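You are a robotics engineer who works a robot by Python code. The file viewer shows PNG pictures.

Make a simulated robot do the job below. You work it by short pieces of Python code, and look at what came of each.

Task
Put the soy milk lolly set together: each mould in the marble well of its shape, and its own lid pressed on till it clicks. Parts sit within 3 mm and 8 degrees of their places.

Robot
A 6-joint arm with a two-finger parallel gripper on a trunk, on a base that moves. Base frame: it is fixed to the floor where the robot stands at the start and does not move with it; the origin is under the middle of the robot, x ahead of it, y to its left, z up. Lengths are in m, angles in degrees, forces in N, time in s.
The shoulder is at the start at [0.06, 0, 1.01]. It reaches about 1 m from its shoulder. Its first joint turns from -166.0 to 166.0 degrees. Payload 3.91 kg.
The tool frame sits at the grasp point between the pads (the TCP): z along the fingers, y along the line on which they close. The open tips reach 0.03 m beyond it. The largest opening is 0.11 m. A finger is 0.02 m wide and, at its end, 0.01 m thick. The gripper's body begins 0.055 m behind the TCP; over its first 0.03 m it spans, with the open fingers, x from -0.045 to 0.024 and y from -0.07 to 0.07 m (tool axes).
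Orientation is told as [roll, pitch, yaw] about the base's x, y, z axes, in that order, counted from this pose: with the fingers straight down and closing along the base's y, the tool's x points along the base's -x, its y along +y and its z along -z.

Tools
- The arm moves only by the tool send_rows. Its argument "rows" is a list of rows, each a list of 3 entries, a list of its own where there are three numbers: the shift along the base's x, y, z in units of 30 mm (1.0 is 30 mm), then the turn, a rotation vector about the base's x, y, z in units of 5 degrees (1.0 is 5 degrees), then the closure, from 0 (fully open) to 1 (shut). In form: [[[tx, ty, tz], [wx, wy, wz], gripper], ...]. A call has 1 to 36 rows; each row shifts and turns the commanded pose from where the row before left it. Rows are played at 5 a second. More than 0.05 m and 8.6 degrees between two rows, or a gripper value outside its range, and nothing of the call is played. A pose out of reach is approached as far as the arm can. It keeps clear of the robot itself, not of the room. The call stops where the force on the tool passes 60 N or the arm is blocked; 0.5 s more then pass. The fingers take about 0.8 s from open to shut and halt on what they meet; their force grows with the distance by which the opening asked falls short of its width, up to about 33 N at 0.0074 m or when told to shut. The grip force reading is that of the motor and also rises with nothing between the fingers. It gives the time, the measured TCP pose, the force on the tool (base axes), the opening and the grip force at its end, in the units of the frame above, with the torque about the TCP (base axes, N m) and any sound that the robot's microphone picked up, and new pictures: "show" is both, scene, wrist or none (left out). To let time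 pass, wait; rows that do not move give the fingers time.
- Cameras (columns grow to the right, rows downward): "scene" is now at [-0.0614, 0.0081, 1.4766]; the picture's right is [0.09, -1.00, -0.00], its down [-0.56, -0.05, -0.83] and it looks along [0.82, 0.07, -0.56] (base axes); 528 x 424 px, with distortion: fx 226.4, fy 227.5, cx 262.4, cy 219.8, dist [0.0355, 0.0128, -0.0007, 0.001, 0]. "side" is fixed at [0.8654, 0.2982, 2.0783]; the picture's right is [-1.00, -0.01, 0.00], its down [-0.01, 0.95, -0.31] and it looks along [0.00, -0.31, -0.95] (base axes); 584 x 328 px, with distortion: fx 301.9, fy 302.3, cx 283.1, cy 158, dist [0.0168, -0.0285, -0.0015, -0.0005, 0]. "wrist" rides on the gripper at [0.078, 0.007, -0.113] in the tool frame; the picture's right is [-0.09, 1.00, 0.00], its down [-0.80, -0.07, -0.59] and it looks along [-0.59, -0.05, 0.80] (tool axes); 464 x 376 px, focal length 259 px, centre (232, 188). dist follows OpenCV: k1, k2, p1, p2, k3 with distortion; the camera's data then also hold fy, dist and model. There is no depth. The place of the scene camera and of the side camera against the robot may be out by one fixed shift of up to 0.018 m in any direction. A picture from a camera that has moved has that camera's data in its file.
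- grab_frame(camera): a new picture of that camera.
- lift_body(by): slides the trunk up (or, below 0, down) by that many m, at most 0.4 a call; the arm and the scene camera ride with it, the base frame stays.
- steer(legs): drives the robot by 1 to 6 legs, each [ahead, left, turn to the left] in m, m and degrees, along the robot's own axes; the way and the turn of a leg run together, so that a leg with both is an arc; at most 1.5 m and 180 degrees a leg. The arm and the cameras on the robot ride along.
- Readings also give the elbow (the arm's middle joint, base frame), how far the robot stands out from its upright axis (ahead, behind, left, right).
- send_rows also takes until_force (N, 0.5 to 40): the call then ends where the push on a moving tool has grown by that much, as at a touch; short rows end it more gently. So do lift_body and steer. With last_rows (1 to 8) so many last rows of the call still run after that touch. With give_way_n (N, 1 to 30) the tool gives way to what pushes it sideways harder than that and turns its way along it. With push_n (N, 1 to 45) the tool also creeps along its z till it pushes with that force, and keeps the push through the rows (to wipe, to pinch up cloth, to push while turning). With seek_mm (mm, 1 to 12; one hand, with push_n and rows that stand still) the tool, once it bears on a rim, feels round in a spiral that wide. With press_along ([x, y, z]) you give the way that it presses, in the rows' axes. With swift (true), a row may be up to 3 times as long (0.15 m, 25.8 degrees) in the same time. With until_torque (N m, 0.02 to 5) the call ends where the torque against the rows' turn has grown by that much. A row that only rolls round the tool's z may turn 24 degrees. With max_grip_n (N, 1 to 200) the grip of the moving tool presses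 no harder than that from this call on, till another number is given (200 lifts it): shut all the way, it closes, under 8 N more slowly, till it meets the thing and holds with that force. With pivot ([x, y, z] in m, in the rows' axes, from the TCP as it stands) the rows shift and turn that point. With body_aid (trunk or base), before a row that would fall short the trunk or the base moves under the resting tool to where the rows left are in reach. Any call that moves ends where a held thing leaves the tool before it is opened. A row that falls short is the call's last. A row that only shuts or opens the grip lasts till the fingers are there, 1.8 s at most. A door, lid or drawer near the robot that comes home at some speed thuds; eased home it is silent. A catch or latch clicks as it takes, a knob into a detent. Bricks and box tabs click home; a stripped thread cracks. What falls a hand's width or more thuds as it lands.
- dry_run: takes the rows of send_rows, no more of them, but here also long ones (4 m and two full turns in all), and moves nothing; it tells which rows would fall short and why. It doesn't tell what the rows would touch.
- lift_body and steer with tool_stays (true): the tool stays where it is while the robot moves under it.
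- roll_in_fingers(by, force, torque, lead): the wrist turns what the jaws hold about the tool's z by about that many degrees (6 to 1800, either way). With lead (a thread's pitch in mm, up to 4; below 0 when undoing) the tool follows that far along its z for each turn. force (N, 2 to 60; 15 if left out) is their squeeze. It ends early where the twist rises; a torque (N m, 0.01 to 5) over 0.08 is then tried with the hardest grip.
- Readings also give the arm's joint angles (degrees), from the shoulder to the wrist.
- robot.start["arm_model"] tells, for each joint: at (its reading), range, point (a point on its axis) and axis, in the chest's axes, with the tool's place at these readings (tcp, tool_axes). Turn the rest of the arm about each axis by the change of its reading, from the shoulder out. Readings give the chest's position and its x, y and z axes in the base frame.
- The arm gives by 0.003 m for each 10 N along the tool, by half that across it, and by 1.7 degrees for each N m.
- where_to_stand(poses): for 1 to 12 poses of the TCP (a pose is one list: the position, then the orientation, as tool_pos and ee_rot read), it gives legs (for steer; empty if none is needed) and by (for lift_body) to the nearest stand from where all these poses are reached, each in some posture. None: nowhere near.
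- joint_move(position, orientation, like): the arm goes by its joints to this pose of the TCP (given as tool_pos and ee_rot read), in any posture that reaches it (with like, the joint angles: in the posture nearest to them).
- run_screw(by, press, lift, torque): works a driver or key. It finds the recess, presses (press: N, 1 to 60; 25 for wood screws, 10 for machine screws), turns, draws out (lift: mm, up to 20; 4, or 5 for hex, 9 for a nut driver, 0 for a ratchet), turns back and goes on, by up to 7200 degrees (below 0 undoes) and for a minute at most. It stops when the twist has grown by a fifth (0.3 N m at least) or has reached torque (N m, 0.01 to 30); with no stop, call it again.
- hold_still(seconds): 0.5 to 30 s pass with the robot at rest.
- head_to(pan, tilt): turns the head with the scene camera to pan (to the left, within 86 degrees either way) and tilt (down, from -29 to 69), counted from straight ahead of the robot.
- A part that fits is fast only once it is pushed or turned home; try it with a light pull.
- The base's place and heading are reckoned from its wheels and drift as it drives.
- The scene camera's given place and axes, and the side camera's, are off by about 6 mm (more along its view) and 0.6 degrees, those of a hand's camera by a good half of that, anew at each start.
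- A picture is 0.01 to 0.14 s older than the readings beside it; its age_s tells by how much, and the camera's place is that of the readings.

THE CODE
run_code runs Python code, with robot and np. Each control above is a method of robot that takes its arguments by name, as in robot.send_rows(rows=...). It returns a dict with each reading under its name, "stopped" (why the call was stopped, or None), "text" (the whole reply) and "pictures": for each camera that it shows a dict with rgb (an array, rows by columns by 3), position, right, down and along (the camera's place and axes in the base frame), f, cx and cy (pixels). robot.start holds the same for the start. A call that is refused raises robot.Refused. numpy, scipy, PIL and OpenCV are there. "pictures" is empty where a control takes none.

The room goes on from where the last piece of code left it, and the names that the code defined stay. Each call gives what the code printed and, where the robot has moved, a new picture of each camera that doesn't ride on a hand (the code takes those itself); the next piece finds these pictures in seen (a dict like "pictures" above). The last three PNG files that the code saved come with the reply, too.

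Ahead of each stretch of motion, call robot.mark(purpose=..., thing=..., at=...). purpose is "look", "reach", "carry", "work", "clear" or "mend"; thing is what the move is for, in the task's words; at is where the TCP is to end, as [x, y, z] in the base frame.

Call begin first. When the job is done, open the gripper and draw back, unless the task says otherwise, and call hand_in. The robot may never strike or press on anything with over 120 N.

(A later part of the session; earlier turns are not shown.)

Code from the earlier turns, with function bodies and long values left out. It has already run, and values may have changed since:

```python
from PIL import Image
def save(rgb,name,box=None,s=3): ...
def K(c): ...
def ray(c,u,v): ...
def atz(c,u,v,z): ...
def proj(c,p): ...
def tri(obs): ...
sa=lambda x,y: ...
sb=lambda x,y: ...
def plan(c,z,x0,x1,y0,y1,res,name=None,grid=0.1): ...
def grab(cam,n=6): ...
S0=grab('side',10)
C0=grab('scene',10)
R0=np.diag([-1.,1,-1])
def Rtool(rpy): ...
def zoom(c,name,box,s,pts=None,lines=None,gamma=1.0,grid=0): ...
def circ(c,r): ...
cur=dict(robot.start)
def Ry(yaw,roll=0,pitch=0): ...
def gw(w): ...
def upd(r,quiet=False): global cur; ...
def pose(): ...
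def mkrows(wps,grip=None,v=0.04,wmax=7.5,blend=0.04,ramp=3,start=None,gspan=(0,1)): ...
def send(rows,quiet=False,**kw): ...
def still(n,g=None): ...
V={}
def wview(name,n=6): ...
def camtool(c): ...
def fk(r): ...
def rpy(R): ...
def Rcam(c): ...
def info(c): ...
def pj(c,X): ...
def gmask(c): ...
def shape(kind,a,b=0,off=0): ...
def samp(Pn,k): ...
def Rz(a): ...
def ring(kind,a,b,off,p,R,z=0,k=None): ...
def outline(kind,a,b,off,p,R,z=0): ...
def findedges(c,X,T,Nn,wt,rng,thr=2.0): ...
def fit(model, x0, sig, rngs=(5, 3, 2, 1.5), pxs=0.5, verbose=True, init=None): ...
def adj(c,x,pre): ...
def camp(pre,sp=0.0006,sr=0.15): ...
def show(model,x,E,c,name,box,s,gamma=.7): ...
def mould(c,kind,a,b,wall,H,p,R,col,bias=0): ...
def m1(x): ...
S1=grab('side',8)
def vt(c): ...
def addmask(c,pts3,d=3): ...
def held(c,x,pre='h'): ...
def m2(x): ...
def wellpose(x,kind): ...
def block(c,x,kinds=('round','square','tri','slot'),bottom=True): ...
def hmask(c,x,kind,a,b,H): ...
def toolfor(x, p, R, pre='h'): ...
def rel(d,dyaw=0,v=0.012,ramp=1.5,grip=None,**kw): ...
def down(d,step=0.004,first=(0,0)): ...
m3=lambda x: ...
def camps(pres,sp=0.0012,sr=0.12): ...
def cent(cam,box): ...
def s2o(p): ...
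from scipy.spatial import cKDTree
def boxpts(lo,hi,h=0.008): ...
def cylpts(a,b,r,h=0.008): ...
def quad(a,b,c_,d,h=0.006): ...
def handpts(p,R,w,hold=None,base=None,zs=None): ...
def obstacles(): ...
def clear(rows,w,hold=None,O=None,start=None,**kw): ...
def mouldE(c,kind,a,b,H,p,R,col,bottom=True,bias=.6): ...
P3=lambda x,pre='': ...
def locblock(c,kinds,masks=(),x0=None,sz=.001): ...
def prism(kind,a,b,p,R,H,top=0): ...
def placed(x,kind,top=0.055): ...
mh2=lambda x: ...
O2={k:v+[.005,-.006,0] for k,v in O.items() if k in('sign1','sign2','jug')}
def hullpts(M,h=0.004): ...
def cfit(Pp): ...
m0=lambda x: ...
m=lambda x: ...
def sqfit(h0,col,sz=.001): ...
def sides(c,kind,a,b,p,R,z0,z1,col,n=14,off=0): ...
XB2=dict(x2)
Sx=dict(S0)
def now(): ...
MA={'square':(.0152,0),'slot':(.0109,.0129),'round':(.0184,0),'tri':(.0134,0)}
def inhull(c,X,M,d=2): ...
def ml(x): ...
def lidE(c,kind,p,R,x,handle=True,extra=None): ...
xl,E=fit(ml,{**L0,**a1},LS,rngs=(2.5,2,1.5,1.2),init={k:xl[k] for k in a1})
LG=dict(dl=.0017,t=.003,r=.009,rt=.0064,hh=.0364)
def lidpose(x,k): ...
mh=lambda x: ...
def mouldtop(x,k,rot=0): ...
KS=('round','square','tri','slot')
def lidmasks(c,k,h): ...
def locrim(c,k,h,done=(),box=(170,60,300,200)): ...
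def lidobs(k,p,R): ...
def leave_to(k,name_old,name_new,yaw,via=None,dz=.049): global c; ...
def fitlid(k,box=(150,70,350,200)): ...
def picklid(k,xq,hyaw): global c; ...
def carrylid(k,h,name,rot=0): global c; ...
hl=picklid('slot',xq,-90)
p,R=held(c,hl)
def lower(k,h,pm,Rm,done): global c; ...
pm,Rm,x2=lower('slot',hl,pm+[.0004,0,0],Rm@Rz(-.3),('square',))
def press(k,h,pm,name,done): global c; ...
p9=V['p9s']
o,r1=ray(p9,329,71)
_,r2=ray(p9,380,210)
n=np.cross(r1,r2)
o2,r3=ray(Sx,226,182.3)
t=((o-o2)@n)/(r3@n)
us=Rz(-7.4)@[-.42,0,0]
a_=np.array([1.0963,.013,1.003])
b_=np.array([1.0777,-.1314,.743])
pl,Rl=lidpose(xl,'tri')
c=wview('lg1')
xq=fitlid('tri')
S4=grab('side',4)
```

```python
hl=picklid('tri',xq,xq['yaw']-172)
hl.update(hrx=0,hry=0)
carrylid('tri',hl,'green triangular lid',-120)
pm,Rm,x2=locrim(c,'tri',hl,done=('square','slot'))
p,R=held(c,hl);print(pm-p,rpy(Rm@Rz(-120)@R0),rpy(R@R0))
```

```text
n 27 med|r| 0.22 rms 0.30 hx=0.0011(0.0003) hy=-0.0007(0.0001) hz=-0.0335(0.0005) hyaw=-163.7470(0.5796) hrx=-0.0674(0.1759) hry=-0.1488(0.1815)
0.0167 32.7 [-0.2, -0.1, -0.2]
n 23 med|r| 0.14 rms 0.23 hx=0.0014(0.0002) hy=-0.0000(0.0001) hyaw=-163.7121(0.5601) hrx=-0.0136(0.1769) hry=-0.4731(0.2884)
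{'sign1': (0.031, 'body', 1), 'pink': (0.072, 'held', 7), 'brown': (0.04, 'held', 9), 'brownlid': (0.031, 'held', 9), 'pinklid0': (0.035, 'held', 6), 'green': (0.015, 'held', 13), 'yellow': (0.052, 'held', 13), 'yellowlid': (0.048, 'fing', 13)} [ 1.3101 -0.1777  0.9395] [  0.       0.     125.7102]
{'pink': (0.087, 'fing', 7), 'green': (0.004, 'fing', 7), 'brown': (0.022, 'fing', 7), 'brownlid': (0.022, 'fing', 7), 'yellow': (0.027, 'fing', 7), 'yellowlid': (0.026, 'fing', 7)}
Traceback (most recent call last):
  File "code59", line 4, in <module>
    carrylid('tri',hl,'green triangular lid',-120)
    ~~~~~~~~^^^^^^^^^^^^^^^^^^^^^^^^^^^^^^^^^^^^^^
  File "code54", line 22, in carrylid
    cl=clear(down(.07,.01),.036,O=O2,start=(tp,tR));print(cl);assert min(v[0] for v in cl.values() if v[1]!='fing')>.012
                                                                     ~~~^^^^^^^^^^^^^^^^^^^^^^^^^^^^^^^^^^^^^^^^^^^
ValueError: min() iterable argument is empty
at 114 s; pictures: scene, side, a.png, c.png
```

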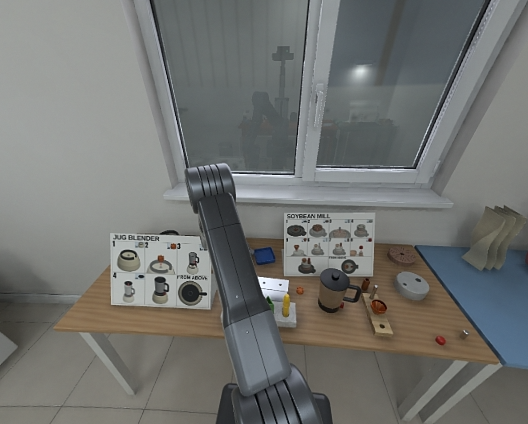

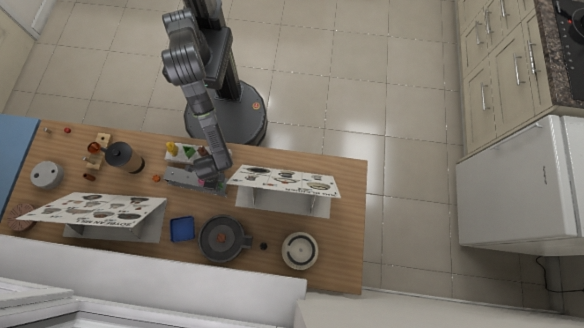

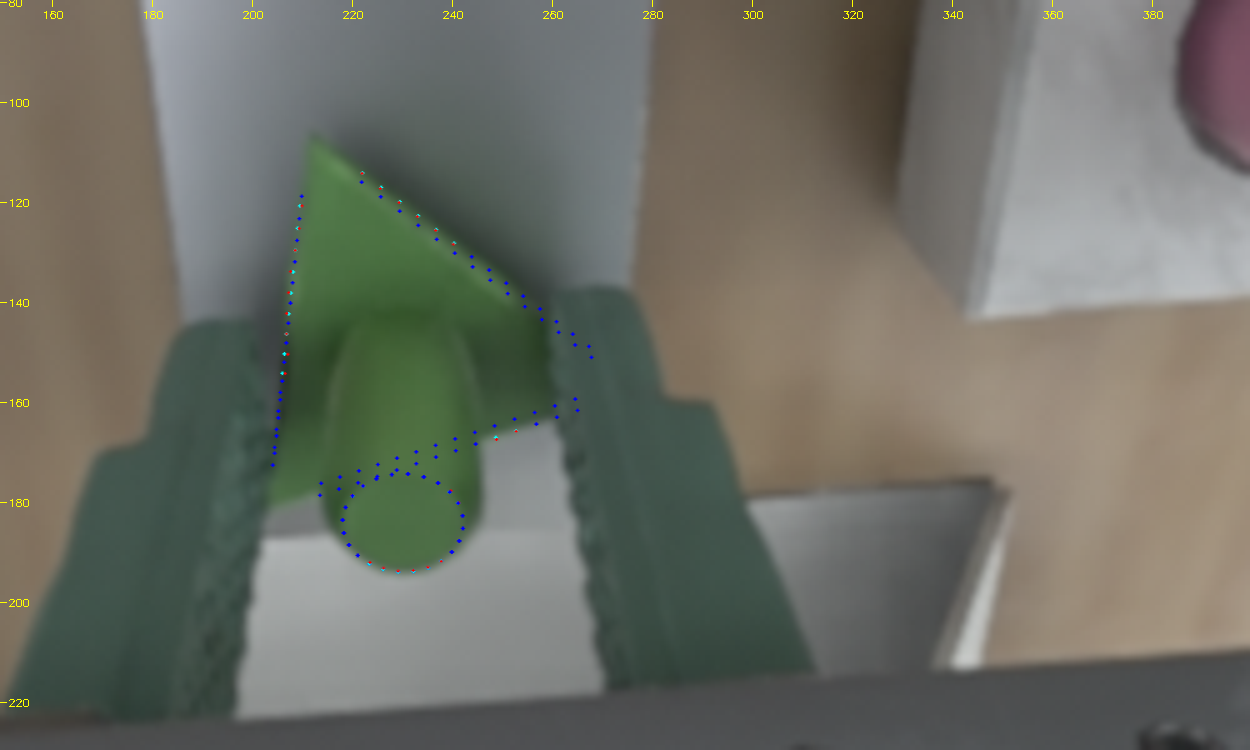

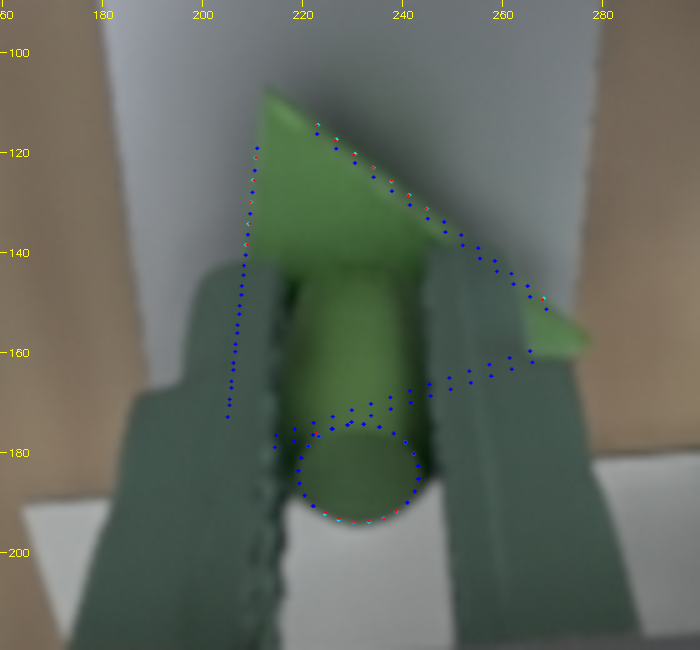

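```python
def carrylid(k,h,name,rot=0):
    global c
    pm,Rm=mouldtop(XB2,k,rot)
    tp,tR=toolfor(h,pm+[0,0,.07],Rm);p,R=now()
    rows=mkrows([(p+[0,0,.118],R),(tp+[0,0,.024],tR),(tp,tR)],start=(p,R),v=0.03,blend=[0.035,.03],ramp=2.5)
    cl=clear(rows,.017,hold=(.003,.092),O=O2);print(cl,tp,rpy(tR));assert min(v[0] for v in cl.values())>.01
    cl=clear(down(.07,.01),.036,O=O2,start=(tp,tR));print(cl);assert min([1]+[v[0] for v in cl.values() if v[1]!='fing'])>.012
    assert 'every row' in robot.dry_run(rows=rows+down(.075,.04))['text']
    robot.mark(purpose='carry',thing=name,at=[tp[0],tp[1],.872])
    send(rows)
    c=wview('l'+k+'4')
carrylid('tri',hl,'green triangular lid',-120)
pm,Rm,x2=locrim(c,'tri',hl,done=('square','slot'))
p,R=held(c,hl);print(pm-p,rpy(Rm@Rz(-120)@R0),rpy(R@R0))
fit(lambda x:lidE(c,'tri',*held(c,x),LG),hl,dict(hx=.003,hy=.0004,hyaw=2),rngs=(2,1.5));
```

```text
{'sign1': (0.031, 'body', 1), 'pink': (0.072, 'held', 7), 'brown': (0.04, 'held', 9), 'brownlid': (0.031, 'held', 9), 'pinklid0': (0.035, 'held', 6), 'green': (0.015, 'held', 13), 'yellow': (0.052, 'held', 13), 'yellowlid': (0.048, 'fing', 13)} [ 1.3101 -0.1777  0.9395] [  0.       0.     125.7102]
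{'pink': (0.087, 'fing', 7), 'green': (0.004, 'fing', 7), 'brown': (0.022, 'fing', 7), 'brownlid': (0.022, 'fing', 7), 'yellow': (0.027, 'fing', 7), 'yellowlid': (0.026, 'fing', 7)}
time: 118.1
tool_pos: [1.311, -0.1793, 0.9395]
ee_rot: [-0.1, -0.2, 125.8]
ft_force: [0.0, -0.1, -0.1]
wrist_torque: [-0.01, -0.01, -0.02]
gripper_width: 0.0167
gripper_force: 33.2
joint angles: [-14.3, 40.7, 0.0, 104.7, 0.0, 34.3, -31.0]
joints allow a turn about the tool's z of: [200.0, -140.0]
trunk travel left (down, up): [-0.527, 0.013]
robot x, y, heading: [1.2714, -0.6459, 80.6]
n 66 med|r| 0.13 rms 0.25 bx=1.2737(0.0001) by=-0.1712(0.0001) bz=0.7817(0.0003) byaw=-7.9846(0.0904)
n 25 med|r| 0.12 rms 0.23 x=1.3078(0.0002) y=-0.1761(0.0001) yaw=0.6913(0.7320) wall=0.0030(0.0001)
rim - well [-0.0002 -0.0001  0.    ]
[-0.0019  0.0009 -0.0705] [  0.       0.     -37.2932] [  0.2034   0.2077 -37.798 ]
n 23 med|r| 0.27 rms 0.41 hx=0.0014(0.0001) hy=-0.0001(0.0001) hyaw=-164.3401(0.5628)
at 118 s; pictures: scene, side, a.png, b.png
```

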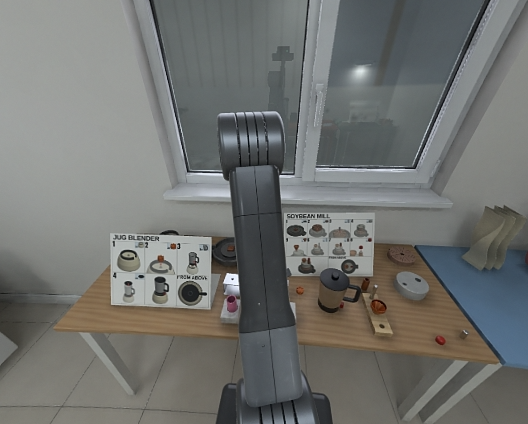

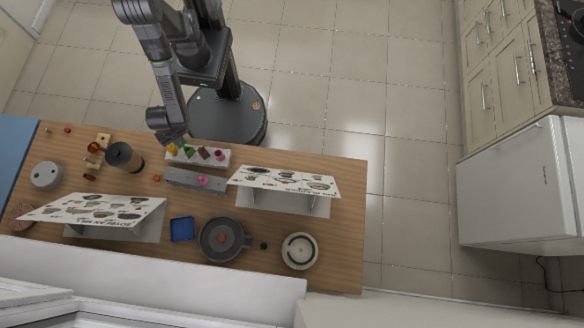

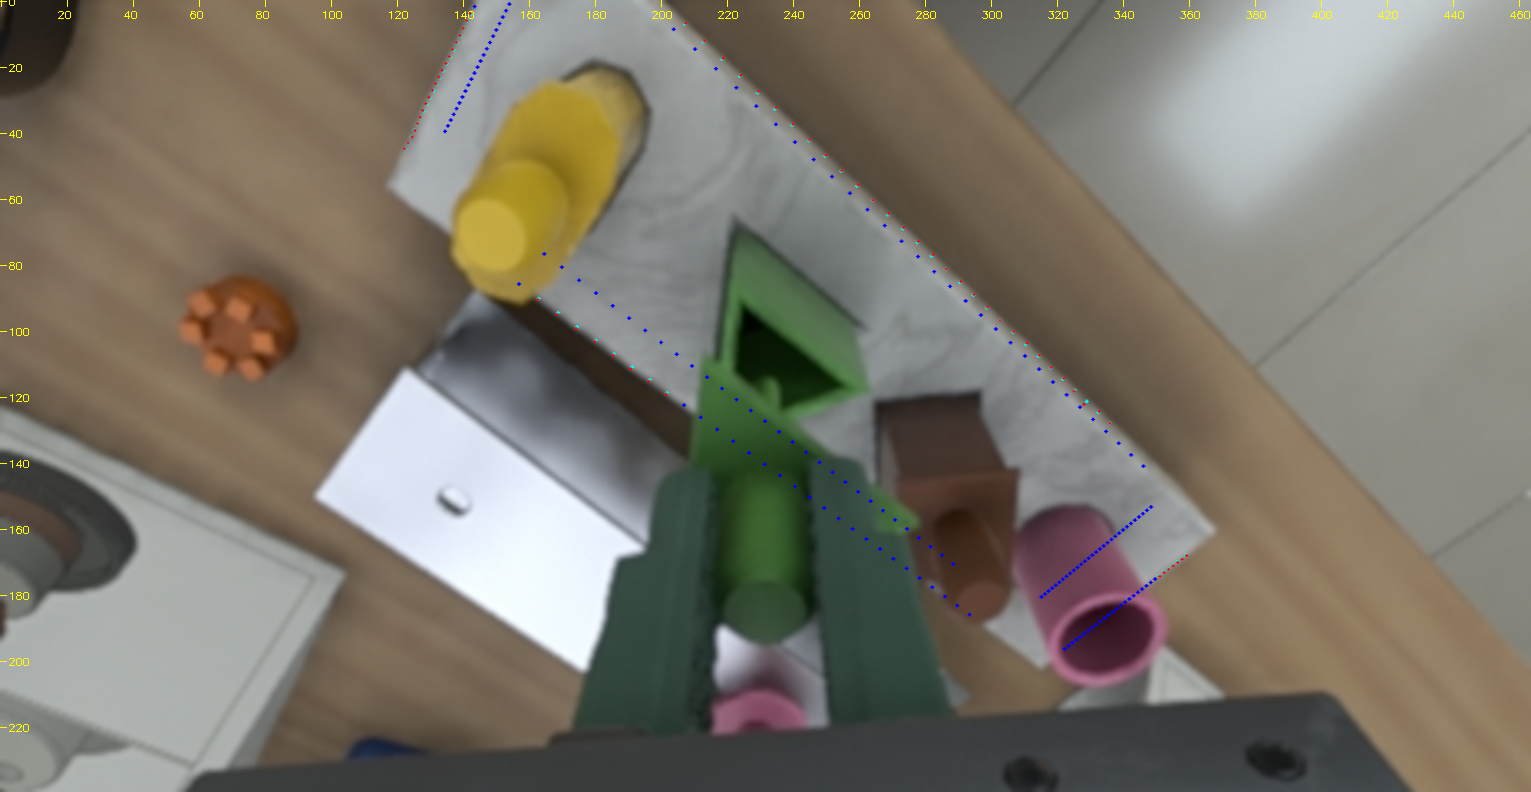

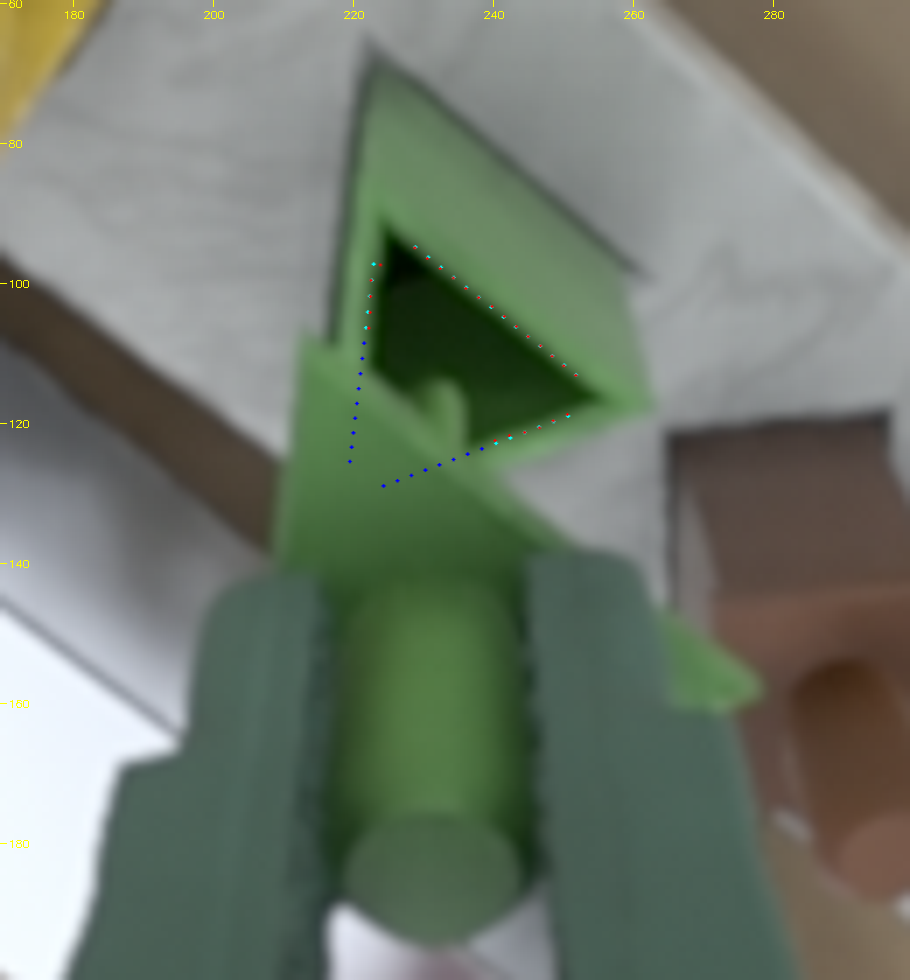

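```python
hl['hyaw']=-164.0
pm,Rm,x2=lower('tri',hl,pm,Rm@Rz(-120.3),('square','slot'))
p,R=held(c,hl);assert np.hypot(*(pm-p)[:2])<.0016 and np.hypot(*(pm-mouldtop(x2,'tri')[0])[:2])<.001
press('tri',hl,pm,'green triangular lid',('square','slot'))
```

```text
n 66 med|r| 0.12 rms 0.20 bx=1.2740(0.0001) by=-0.1710(0.0001) bz=0.7808(0.0002) byaw=-7.9524(0.0756)
numpy/_core/fromnumeric.py:3860: RuntimeWarning: Mean of empty slice.
  return _methods._mean(a, axis=axis, dtype=dtype,
numpy/_core/_methods.py:144: RuntimeWarning: invalid value encountered in scalar divide
  ret = ret.dtype.type(ret / rcount)
numpy/_core/_methods.py:222: RuntimeWarning: Degrees of freedom <= 0 for slice
  ret = _var(a, axis=axis, dtype=dtype, out=out, ddof=ddof,
numpy/_core/_methods.py:180: RuntimeWarning: invalid value encountered in divide
  arrmean = um.true_divide(arrmean, div, out=arrmean,
numpy/_core/_methods.py:214: RuntimeWarning: invalid value encountered in scalar divide
  ret = ret.dtype.type(ret / rcount)
n 0 med|r| nan rms nan x=1.3083(0.0010) y=-0.1758(0.0010) yaw=0.0000(1.5000) wall=0.0029(0.0001)
rim - well [0. 0. 0.]
rim-lid [ 0.001   0.0001 -0.0249] [ 0.      0.     82.0476] [  0.1256   0.0109 -37.6023] [1.3092, -0.1779, 0.8942] [-0.6, 0.2, -0.3]
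time: 122.9
tool_pos: [1.3092, -0.1763, 0.8701]
ee_rot: [-0.1, 0.2, 126.2]
ft_force: [-1.6, -0.9, 4.0]
wrist_torque: [0.02, -0.02, -0.01]
gripper_width: 0.0167
gripper_force: 33.1
joint angles: [-14.6, 50.5, 0.0, 104.2, -0.3, 25.4, -31.0]
joints allow a turn about the tool's z of: [200.0, -140.0]
trunk travel left (down, up): [-0.527, 0.013]
robot x, y, heading: [1.2714, -0.6459, 80.6]
heard: snap
stopped in row 13: the force on the tool changed by as much as was asked; the commanded pose now lies on the row's line, as far along as the tool got
n 61 med|r| 0.13 rms 0.29 bx=1.2746(0.0001) by=-0.1716(0.0001) bz=0.7802(0.0003) byaw=-7.8846(0.0716)
lid top - rim [-0.0003  0.0016  0.0027]
at 123 s; pictures: scene, side, a.png, b.png
```

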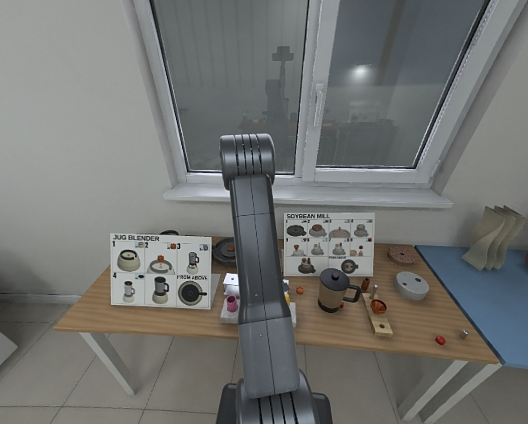

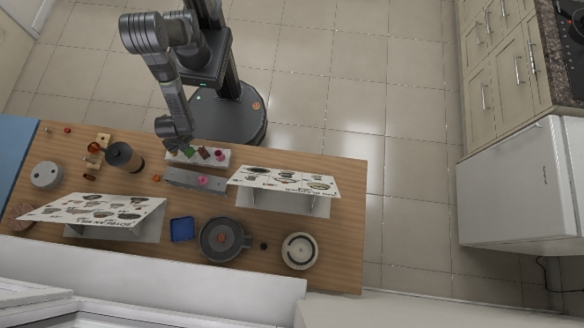

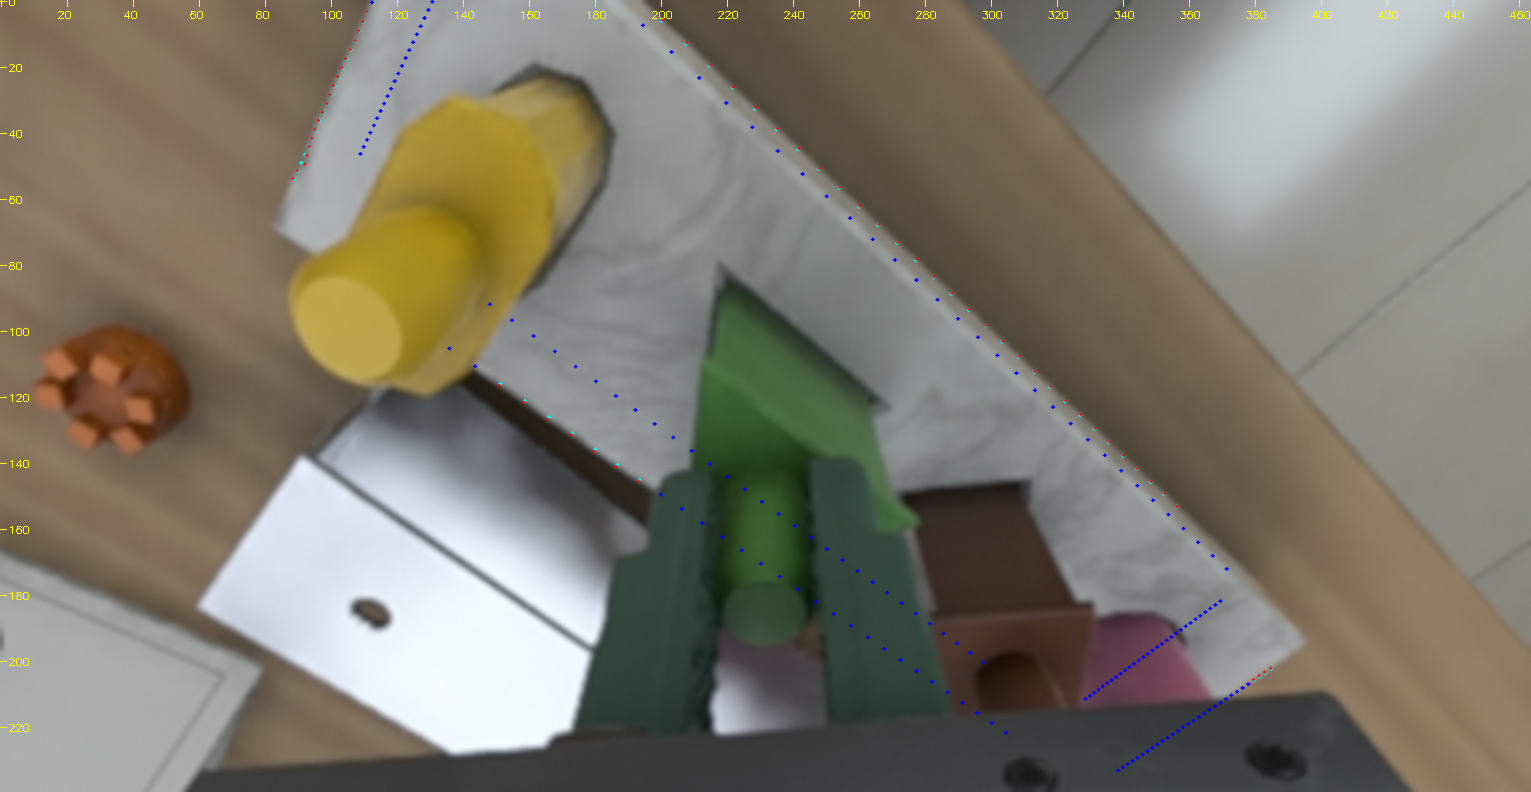

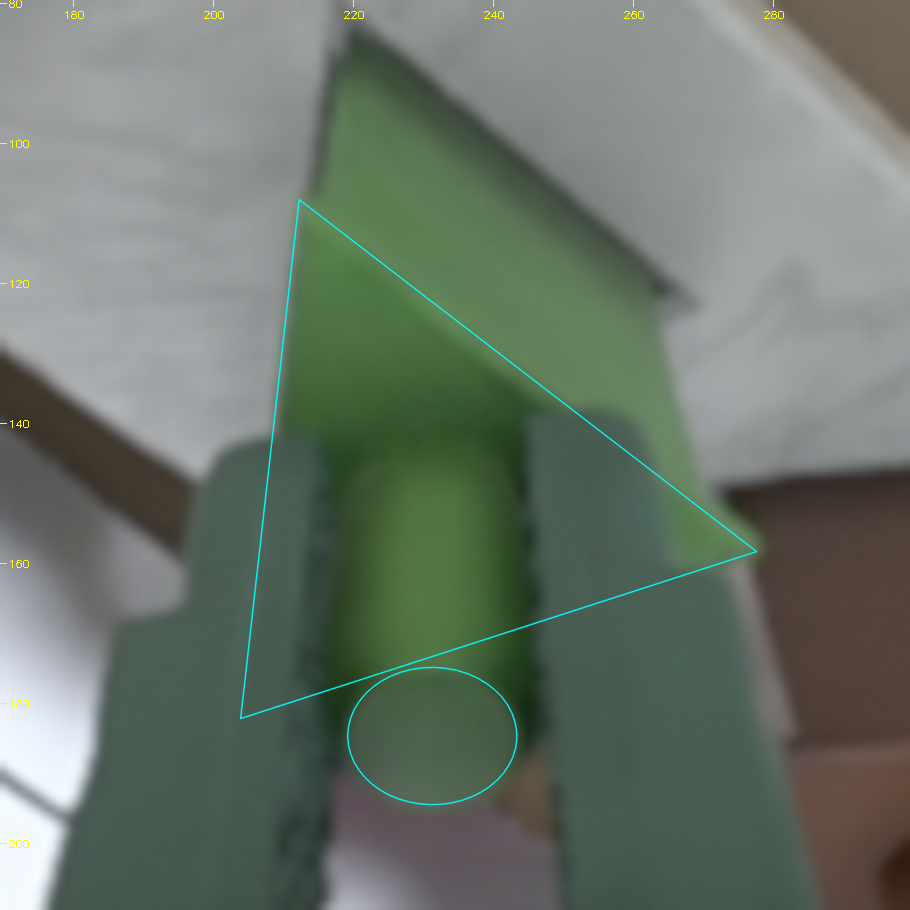

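```python
O2.pop('pinklid0');O2.pop('green')
leave_to('round','green triangular lid','pink round lid',126)
O2['green']=hullpts(placed(XB2,'tri'));O2['greenlid']=lidobs('tri',mouldtop(XB2,'tri')[0]+[0,0,.004],mouldtop(XB2,'tri')[1])
c=wview('lp1');xq=fitlid('round');xq['yaw']=0
```

```text
{'pink': (0.067, 'fing', 13), 'brown': (0.024, 'fing', 0), 'brownlid': (0.023, 'fing', 0), 'yellow': (0.028, 'fing', 0), 'yellowlid': (0.026, 'fing', 1), 'sign1': (0.057, 'fore', 13)}
time: 125.9
tool_pos: [1.2369, -0.0467, 0.8927]
ee_rot: [0.1, -0.2, 125.8]
ft_force: [0.3, 0.0, -0.3]
wrist_torque: [0.0, -0.01, -0.02]
gripper_width: 0.0358
gripper_force: 0.1
joint angles: [-20.9, 55.9, 0.0, 80.5, 0.2, 43.5, -24.6]
joints allow a turn about the tool's z of: [190.0, -140.0]
trunk travel left (down, up): [-0.527, 0.013]
robot x, y, heading: [1.2714, -0.6459, 80.6]
n 53 med|r| 0.12 rms 0.22 x=1.2357(0.0002) y=-0.0429(0.0002) z=0.8114(0.0006) yaw=3.5747(1.7705)
at 126 s; pictures: scene, side, a.png
```

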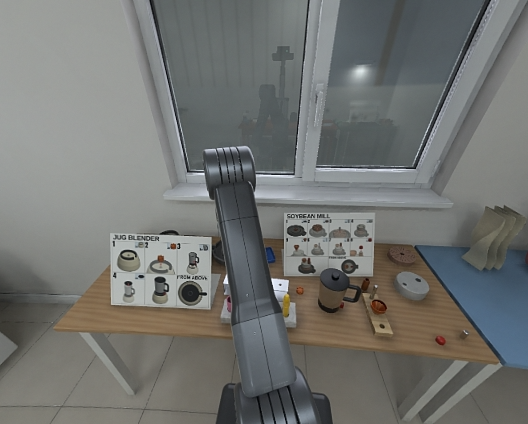

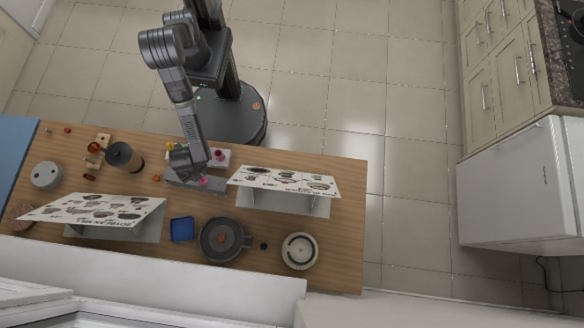

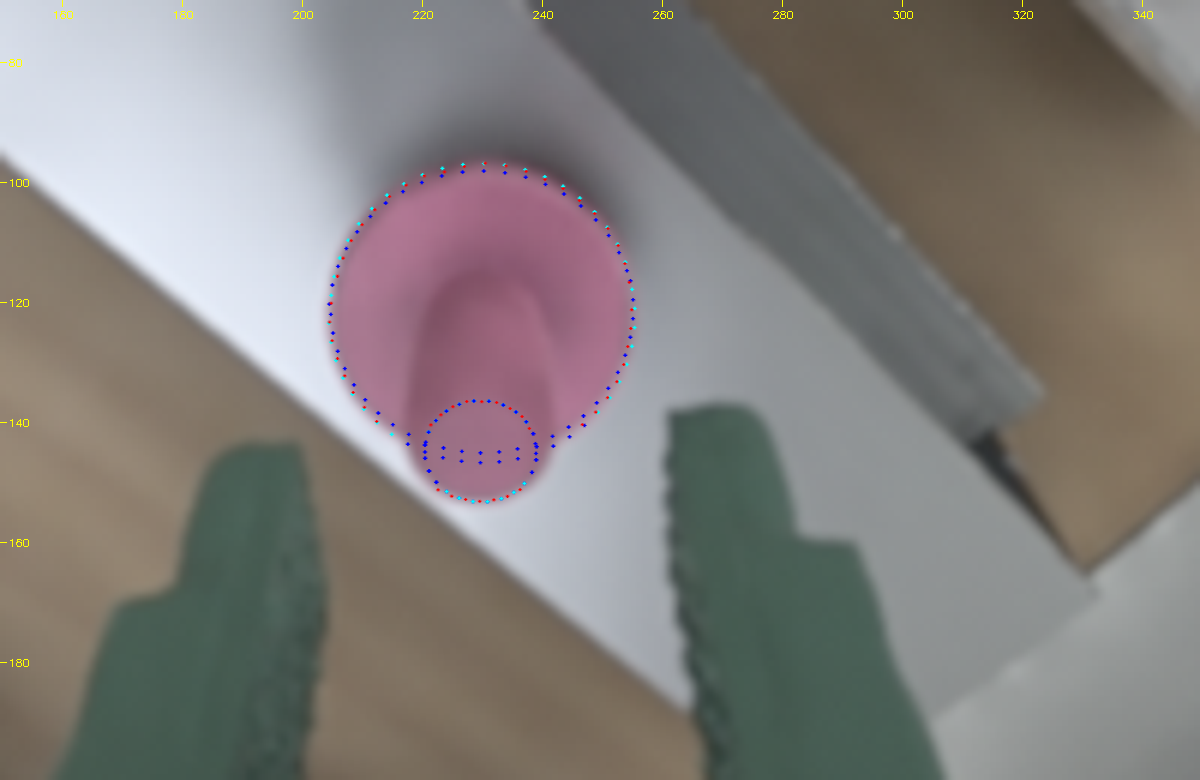

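```python
hl=picklid('round',xq,-126)
hl.update(hrx=0,hry=0,hyaw=-126)
carrylid('round',hl,'pink round lid',-XB2['byaw'])
DONE=('square','slot','tri')
pm,Rm,x2=locrim(c,'round',hl,done=DONE)
p,R=held(c,hl);print(pm-p,rpy(R@R0))
```

```text
n 38 med|r| 0.25 rms 0.38 hx=0.0004(0.0002) hy=0.0011(0.0001) hz=-0.0330(0.0004) hyaw=-126.0000(1.0000) hrx=0.0882(0.1667) hry=0.0071(0.1708)
0.017 32.6 [0.0, -0.2, 0.3]
n 30 med|r| 0.31 rms 0.39 hx=0.0010(0.0001) hy=0.0004(0.0001) hyaw=-126.0000(2.0000) hrx=0.2365(0.1828) hry=0.0667(0.2897)
{'sign1': (0.057, 'fore', 0), 'pink': (0.02, 'held', 10), 'brown': (0.044, 'held', 10), 'brownlid': (0.043, 'held', 10), 'green': (0.111, 'cam', 0), 'greenlid': (0.077, 'cam', 0), 'yellowlid': (0.109, 'cam', 0)} [ 1.1731 -0.1578  0.939 ] [  0.   0. 126.]
{'pink': (0.004, 'fing', 7), 'brown': (0.02, 'fing', 7), 'brownlid': (0.019, 'fing', 7), 'green': (0.083, 'fing', 7), 'greenlid': (0.082, 'fing', 7), 'sign1': (0.098, 'fing', 7)}
time: 131.2
tool_pos: [1.1734, -0.1577, 0.9405]
ee_rot: [0.0, 0.1, 126.1]
ft_force: [0.6, -0.2, -0.1]
wrist_torque: [0.01, 0.01, -0.01]
gripper_width: 0.017
gripper_force: 32.5
joint angles: [-31.8, 43.0, 0.0, 99.1, 0.2, 37.8, -14.0]
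joints allow a turn about the tool's z of: [180.0, -160.0]
trunk travel left (down, up): [-0.527, 0.013]
robot x, y, heading: [1.2714, -0.6459, 80.6]
n 47 med|r| 0.08 rms 0.12 bx=1.2736(0.0002) by=-0.1697(0.0002) bz=0.7823(0.0006) byaw=-7.7844(0.1327)
n 28 med|r| 0.10 rms 0.18 x=1.1696(0.0001) y=-0.1553(0.0001) yaw=-0.0000(1.5000) wall=0.0031(0.0001)
rim - well [-0.0011  0.0003  0.    ]
[-0.0025  0.002  -0.0706] [-0.1002  0.1152  0.277 ]
at 131 s; pictures: scene, side, c.png, a.png, b.png
```

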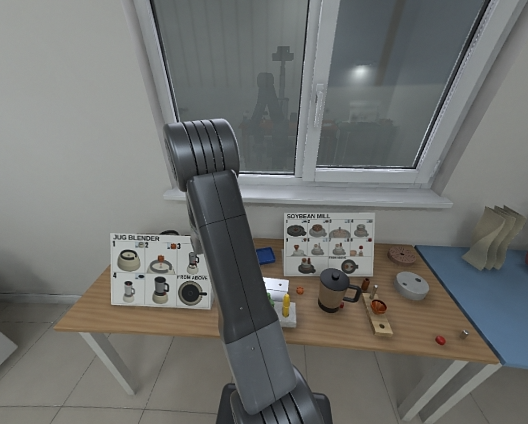

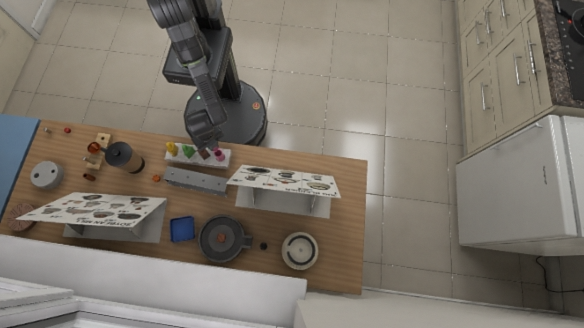

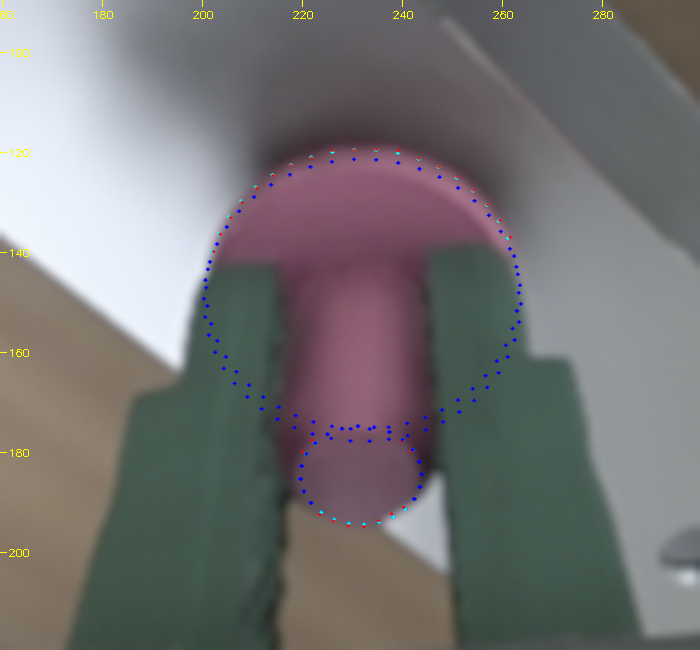

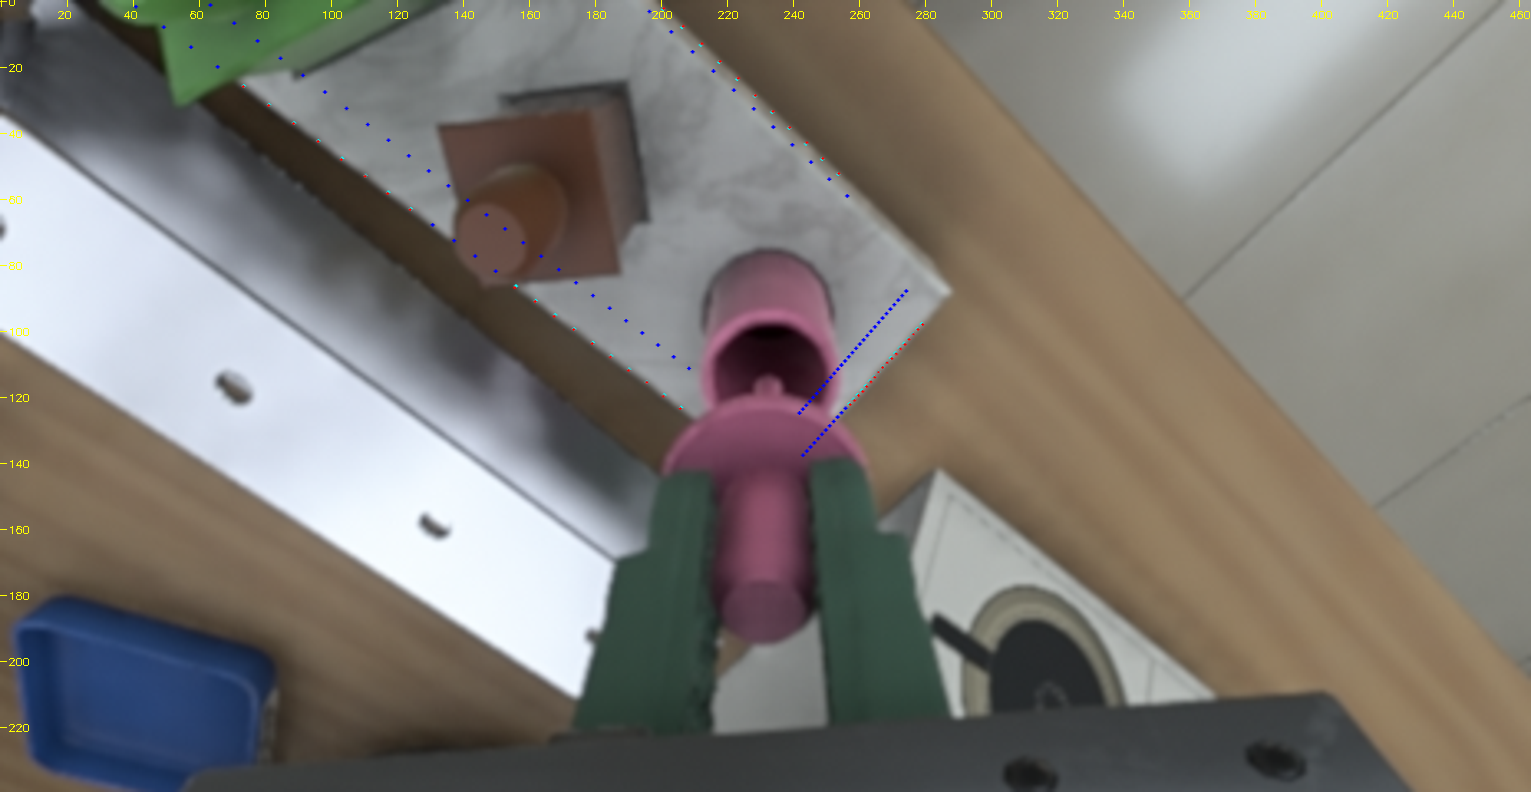

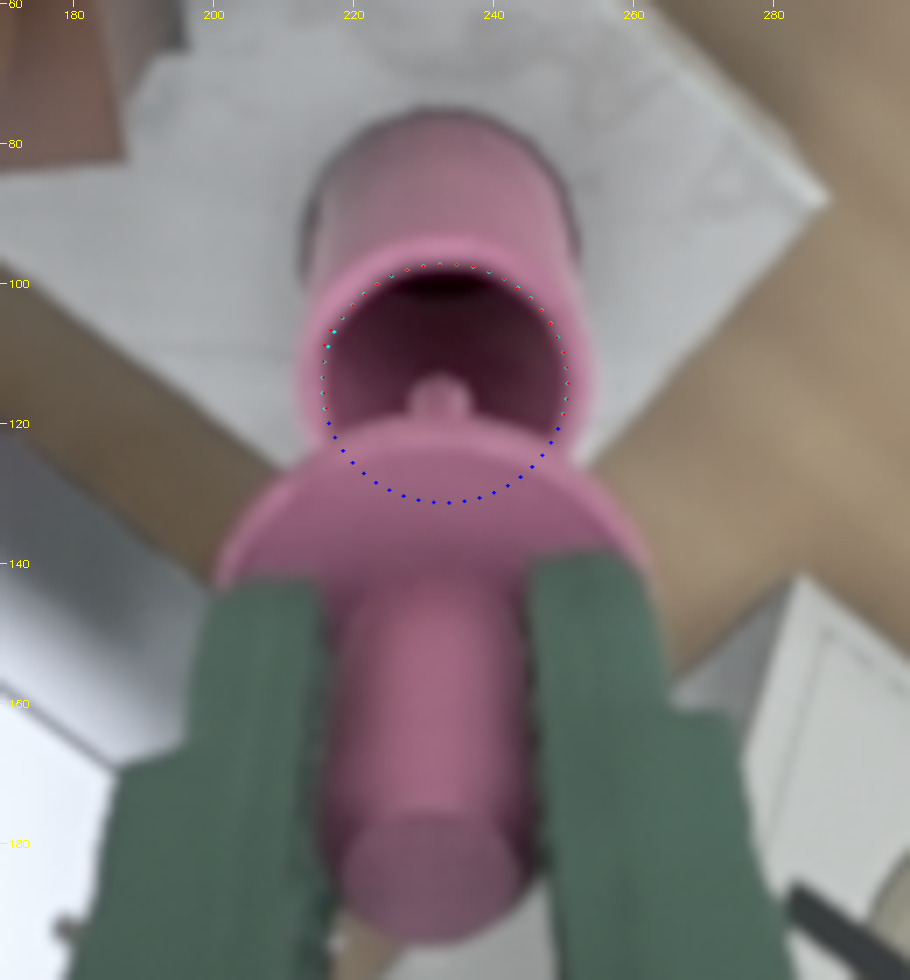

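```python
off=pm-mouldtop(x2,'round')[0]
pm,Rm,x2=lower('round',hl,pm,Rz(0),DONE)
p,R=held(c,hl);pm2=(pm+mouldtop(x2,'round')[0]+off)/2;print(pm2-p)
assert np.hypot(*(pm2-p)[:2])<.0018 and np.hypot(*(pm2-pm)[:2])<.0008
press('round',hl,pm2,'pink round lid',DONE)
```

```text
n 40 med|r| 0.06 rms 0.10 bx=1.2724(0.0002) by=-0.1702(0.0002) bz=0.7820(0.0005) byaw=-7.8866(0.1266)
n 9 med|r| 0.14 rms 0.20 x=1.1690(0.0002) y=-0.1562(0.0002) yaw=0.0000(1.5000) wall=0.0031(0.0001)
rim - well [-0.0006 -0.0002  0.    ]
rim-lid [ 0.0003 -0.0005 -0.0241] [ 0.      0.     -7.8866] [-0.0754  0.1059 -0.311 ] [1.1711, -0.1575, 0.8929] [-0.2, 0.7, -0.4]
[ 0.     -0.0002 -0.0241]
time: 135.9
tool_pos: [1.1714, -0.1567, 0.8717]
ee_rot: [0.0, 0.2, 125.6]
ft_force: [-0.3, 0.8, 3.6]
wrist_torque: [0.0, 0.02, 0.01]
gripper_width: 0.0165
gripper_force: 33.1
joint angles: [-32.0, 52.1, 0.0, 98.6, 0.2, 29.3, -13.3]
joints allow a turn about the tool's z of: [180.0, -160.0]
trunk travel left (down, up): [-0.527, 0.013]
robot x, y, heading: [1.2714, -0.6459, 80.6]
heard: snap
stopped in row 13: the force on the tool changed by as much as was asked; the commanded pose now lies on the row's line, as far along as the tool got
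n 39 med|r| 0.12 rms 0.15 bx=1.2737(0.0002) by=-0.1699(0.0002) bz=0.7817(0.0004) byaw=-7.8971(0.1249)
lid top - rim [-0.0013  0.0006  0.0023]
at 136 s; pictures: scene, side, a.png, b.png
```

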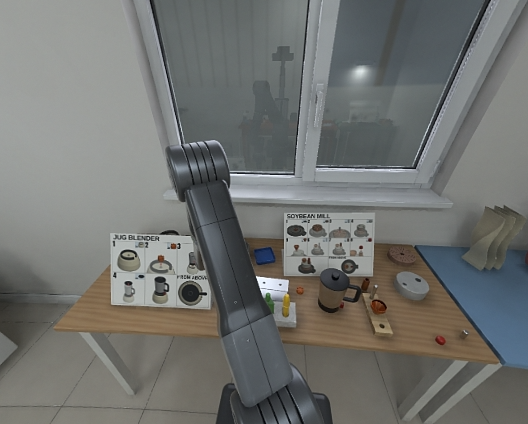

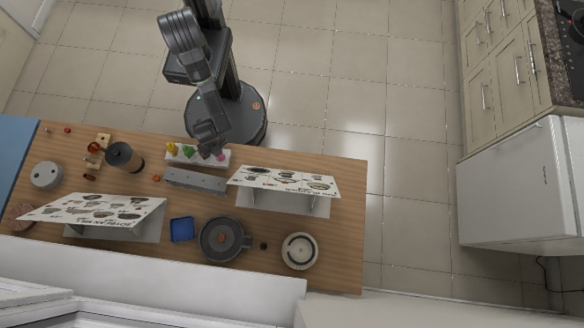

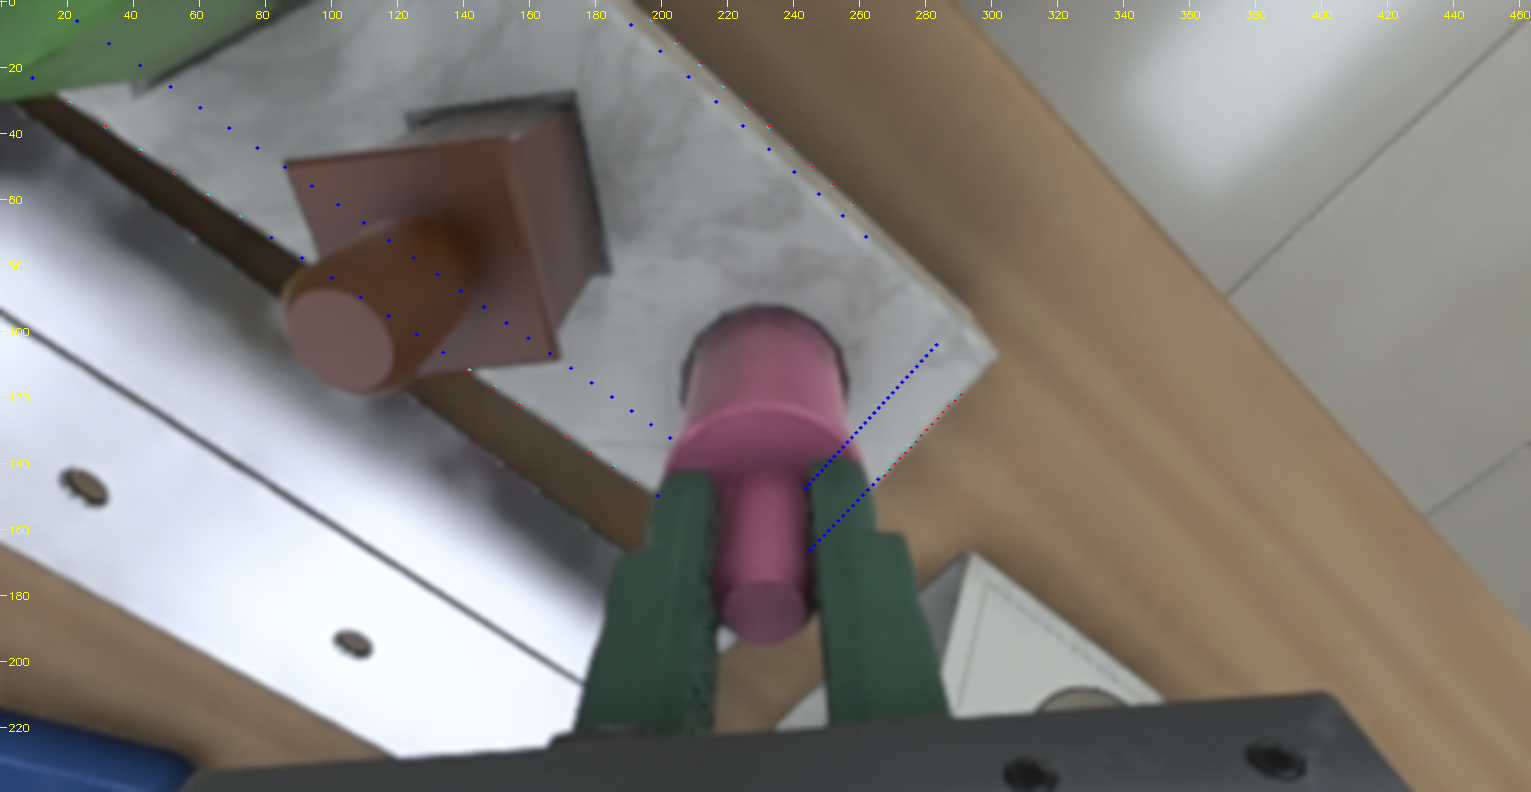

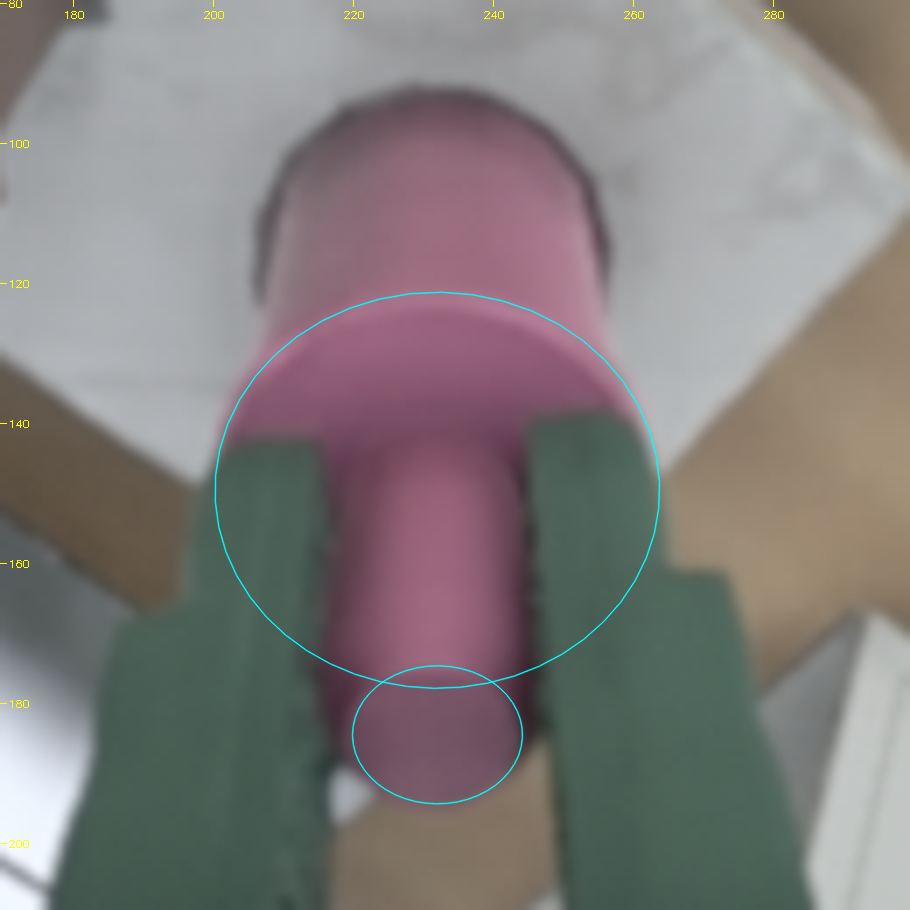

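```python
p,R=now()
robot.mark(purpose='clear',thing='pink round lid',at=[1.22,-0.205,1.03])
send(still(1,gw(0.036)),quiet=True);assert cur['gripper_width']>0.03
rows=mkrows([(p+[0,0,.07],R),([1.22,-0.205,1.03],96)],start=(p,R),grip=0.0,gspan=(.45,.9),v=0.035,blend=0.03,ramp=2.5)
send(rows)
c=wview('end',10)
xe=locblock(c,(),[placed(XB2,q,.059) for q in KS]+[prism('round',.009,0,*mouldtop(XB2,q),0,.042) for q in KS],XB2)
Ls=[]
for k in KS:
    pm,Rm=mouldtop(xe,k)
    m=lambda x:lidE(c,k,pm+P3(x),Rm@Rz(x['yaw']),LG)[::2]+lidE(c,k,pm+P3(x),Rm@Rz(x['yaw']),LG)[3:]
    print(k,end=' ');x,E=fit(m,dict(x=0,y=0,z=.003,yaw=0),dict(x=.001,y=.001,z=.004,yaw=3),rngs=(2,1.5,1.2))
    Ls+=[pj(c,outline(k,*MA[k],.0019,pm,Rm,.003)),pj(c,outline('round',.0064,0,0,pm,Rm,.0394))]
zoom(c,'a.png',(60,40,340,190),5.4,gamma=.8,lines=Ls);zoom(c,'b.png',(60,40,340,190),5.4,gamma=.8)
S5=grab('side',8)
Image.fromarray(np.vstack([zoom(s,None,(0,105,380,300),3.6) for s in(S0,S5)])).save('c.png')
```

```text
time: 138.9
tool_pos: [1.2203, -0.2068, 1.0292]
ee_rot: [-0.2, -0.1, 95.7]
ft_force: [0.3, 0.0, 1.0]
wrist_torque: [-0.01, 0.04, -0.01]
gripper_width: 0.1076
gripper_force: 0.1
joint angles: [-28.2, 27.3, 0.0, 106.0, -0.3, 46.8, 13.1]
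joints allow a turn about the tool's z of: [160.0, -180.0]
trunk travel left (down, up): [-0.527, 0.013]
robot x, y, heading: [1.2714, -0.6459, 80.6]
n 82 med|r| 0.10 rms 0.16 bx=1.2742(0.0001) by=-0.1709(0.0001) bz=0.7824(0.0003) byaw=-8.0281(0.1000)
round n 31 med|r| 0.21 rms 0.32 x=-0.0005(0.0003) y=0.0001(0.0008) z=0.0039(0.0016) yaw=-0.0011(3.0000)
square n 25 med|r| 0.09 rms 0.13 x=-0.0002(0.0003) y=0.0003(0.0008) z=0.0037(0.0018) yaw=-0.5231(1.6369)
tri n 35 med|r| 0.27 rms 0.42 x=-0.0002(0.0005) y=0.0005(0.0007) z=0.0048(0.0017) yaw=1.3861(0.8054)
slot n 32 med|r| 0.12 rms 0.16 x=-0.0001(0.0008) y=0.0000(0.0005) z=0.0045(0.0013) yaw=-0.5976(1.0665)
at 139 s; pictures: scene, side, a.png, b.png, c.png
```

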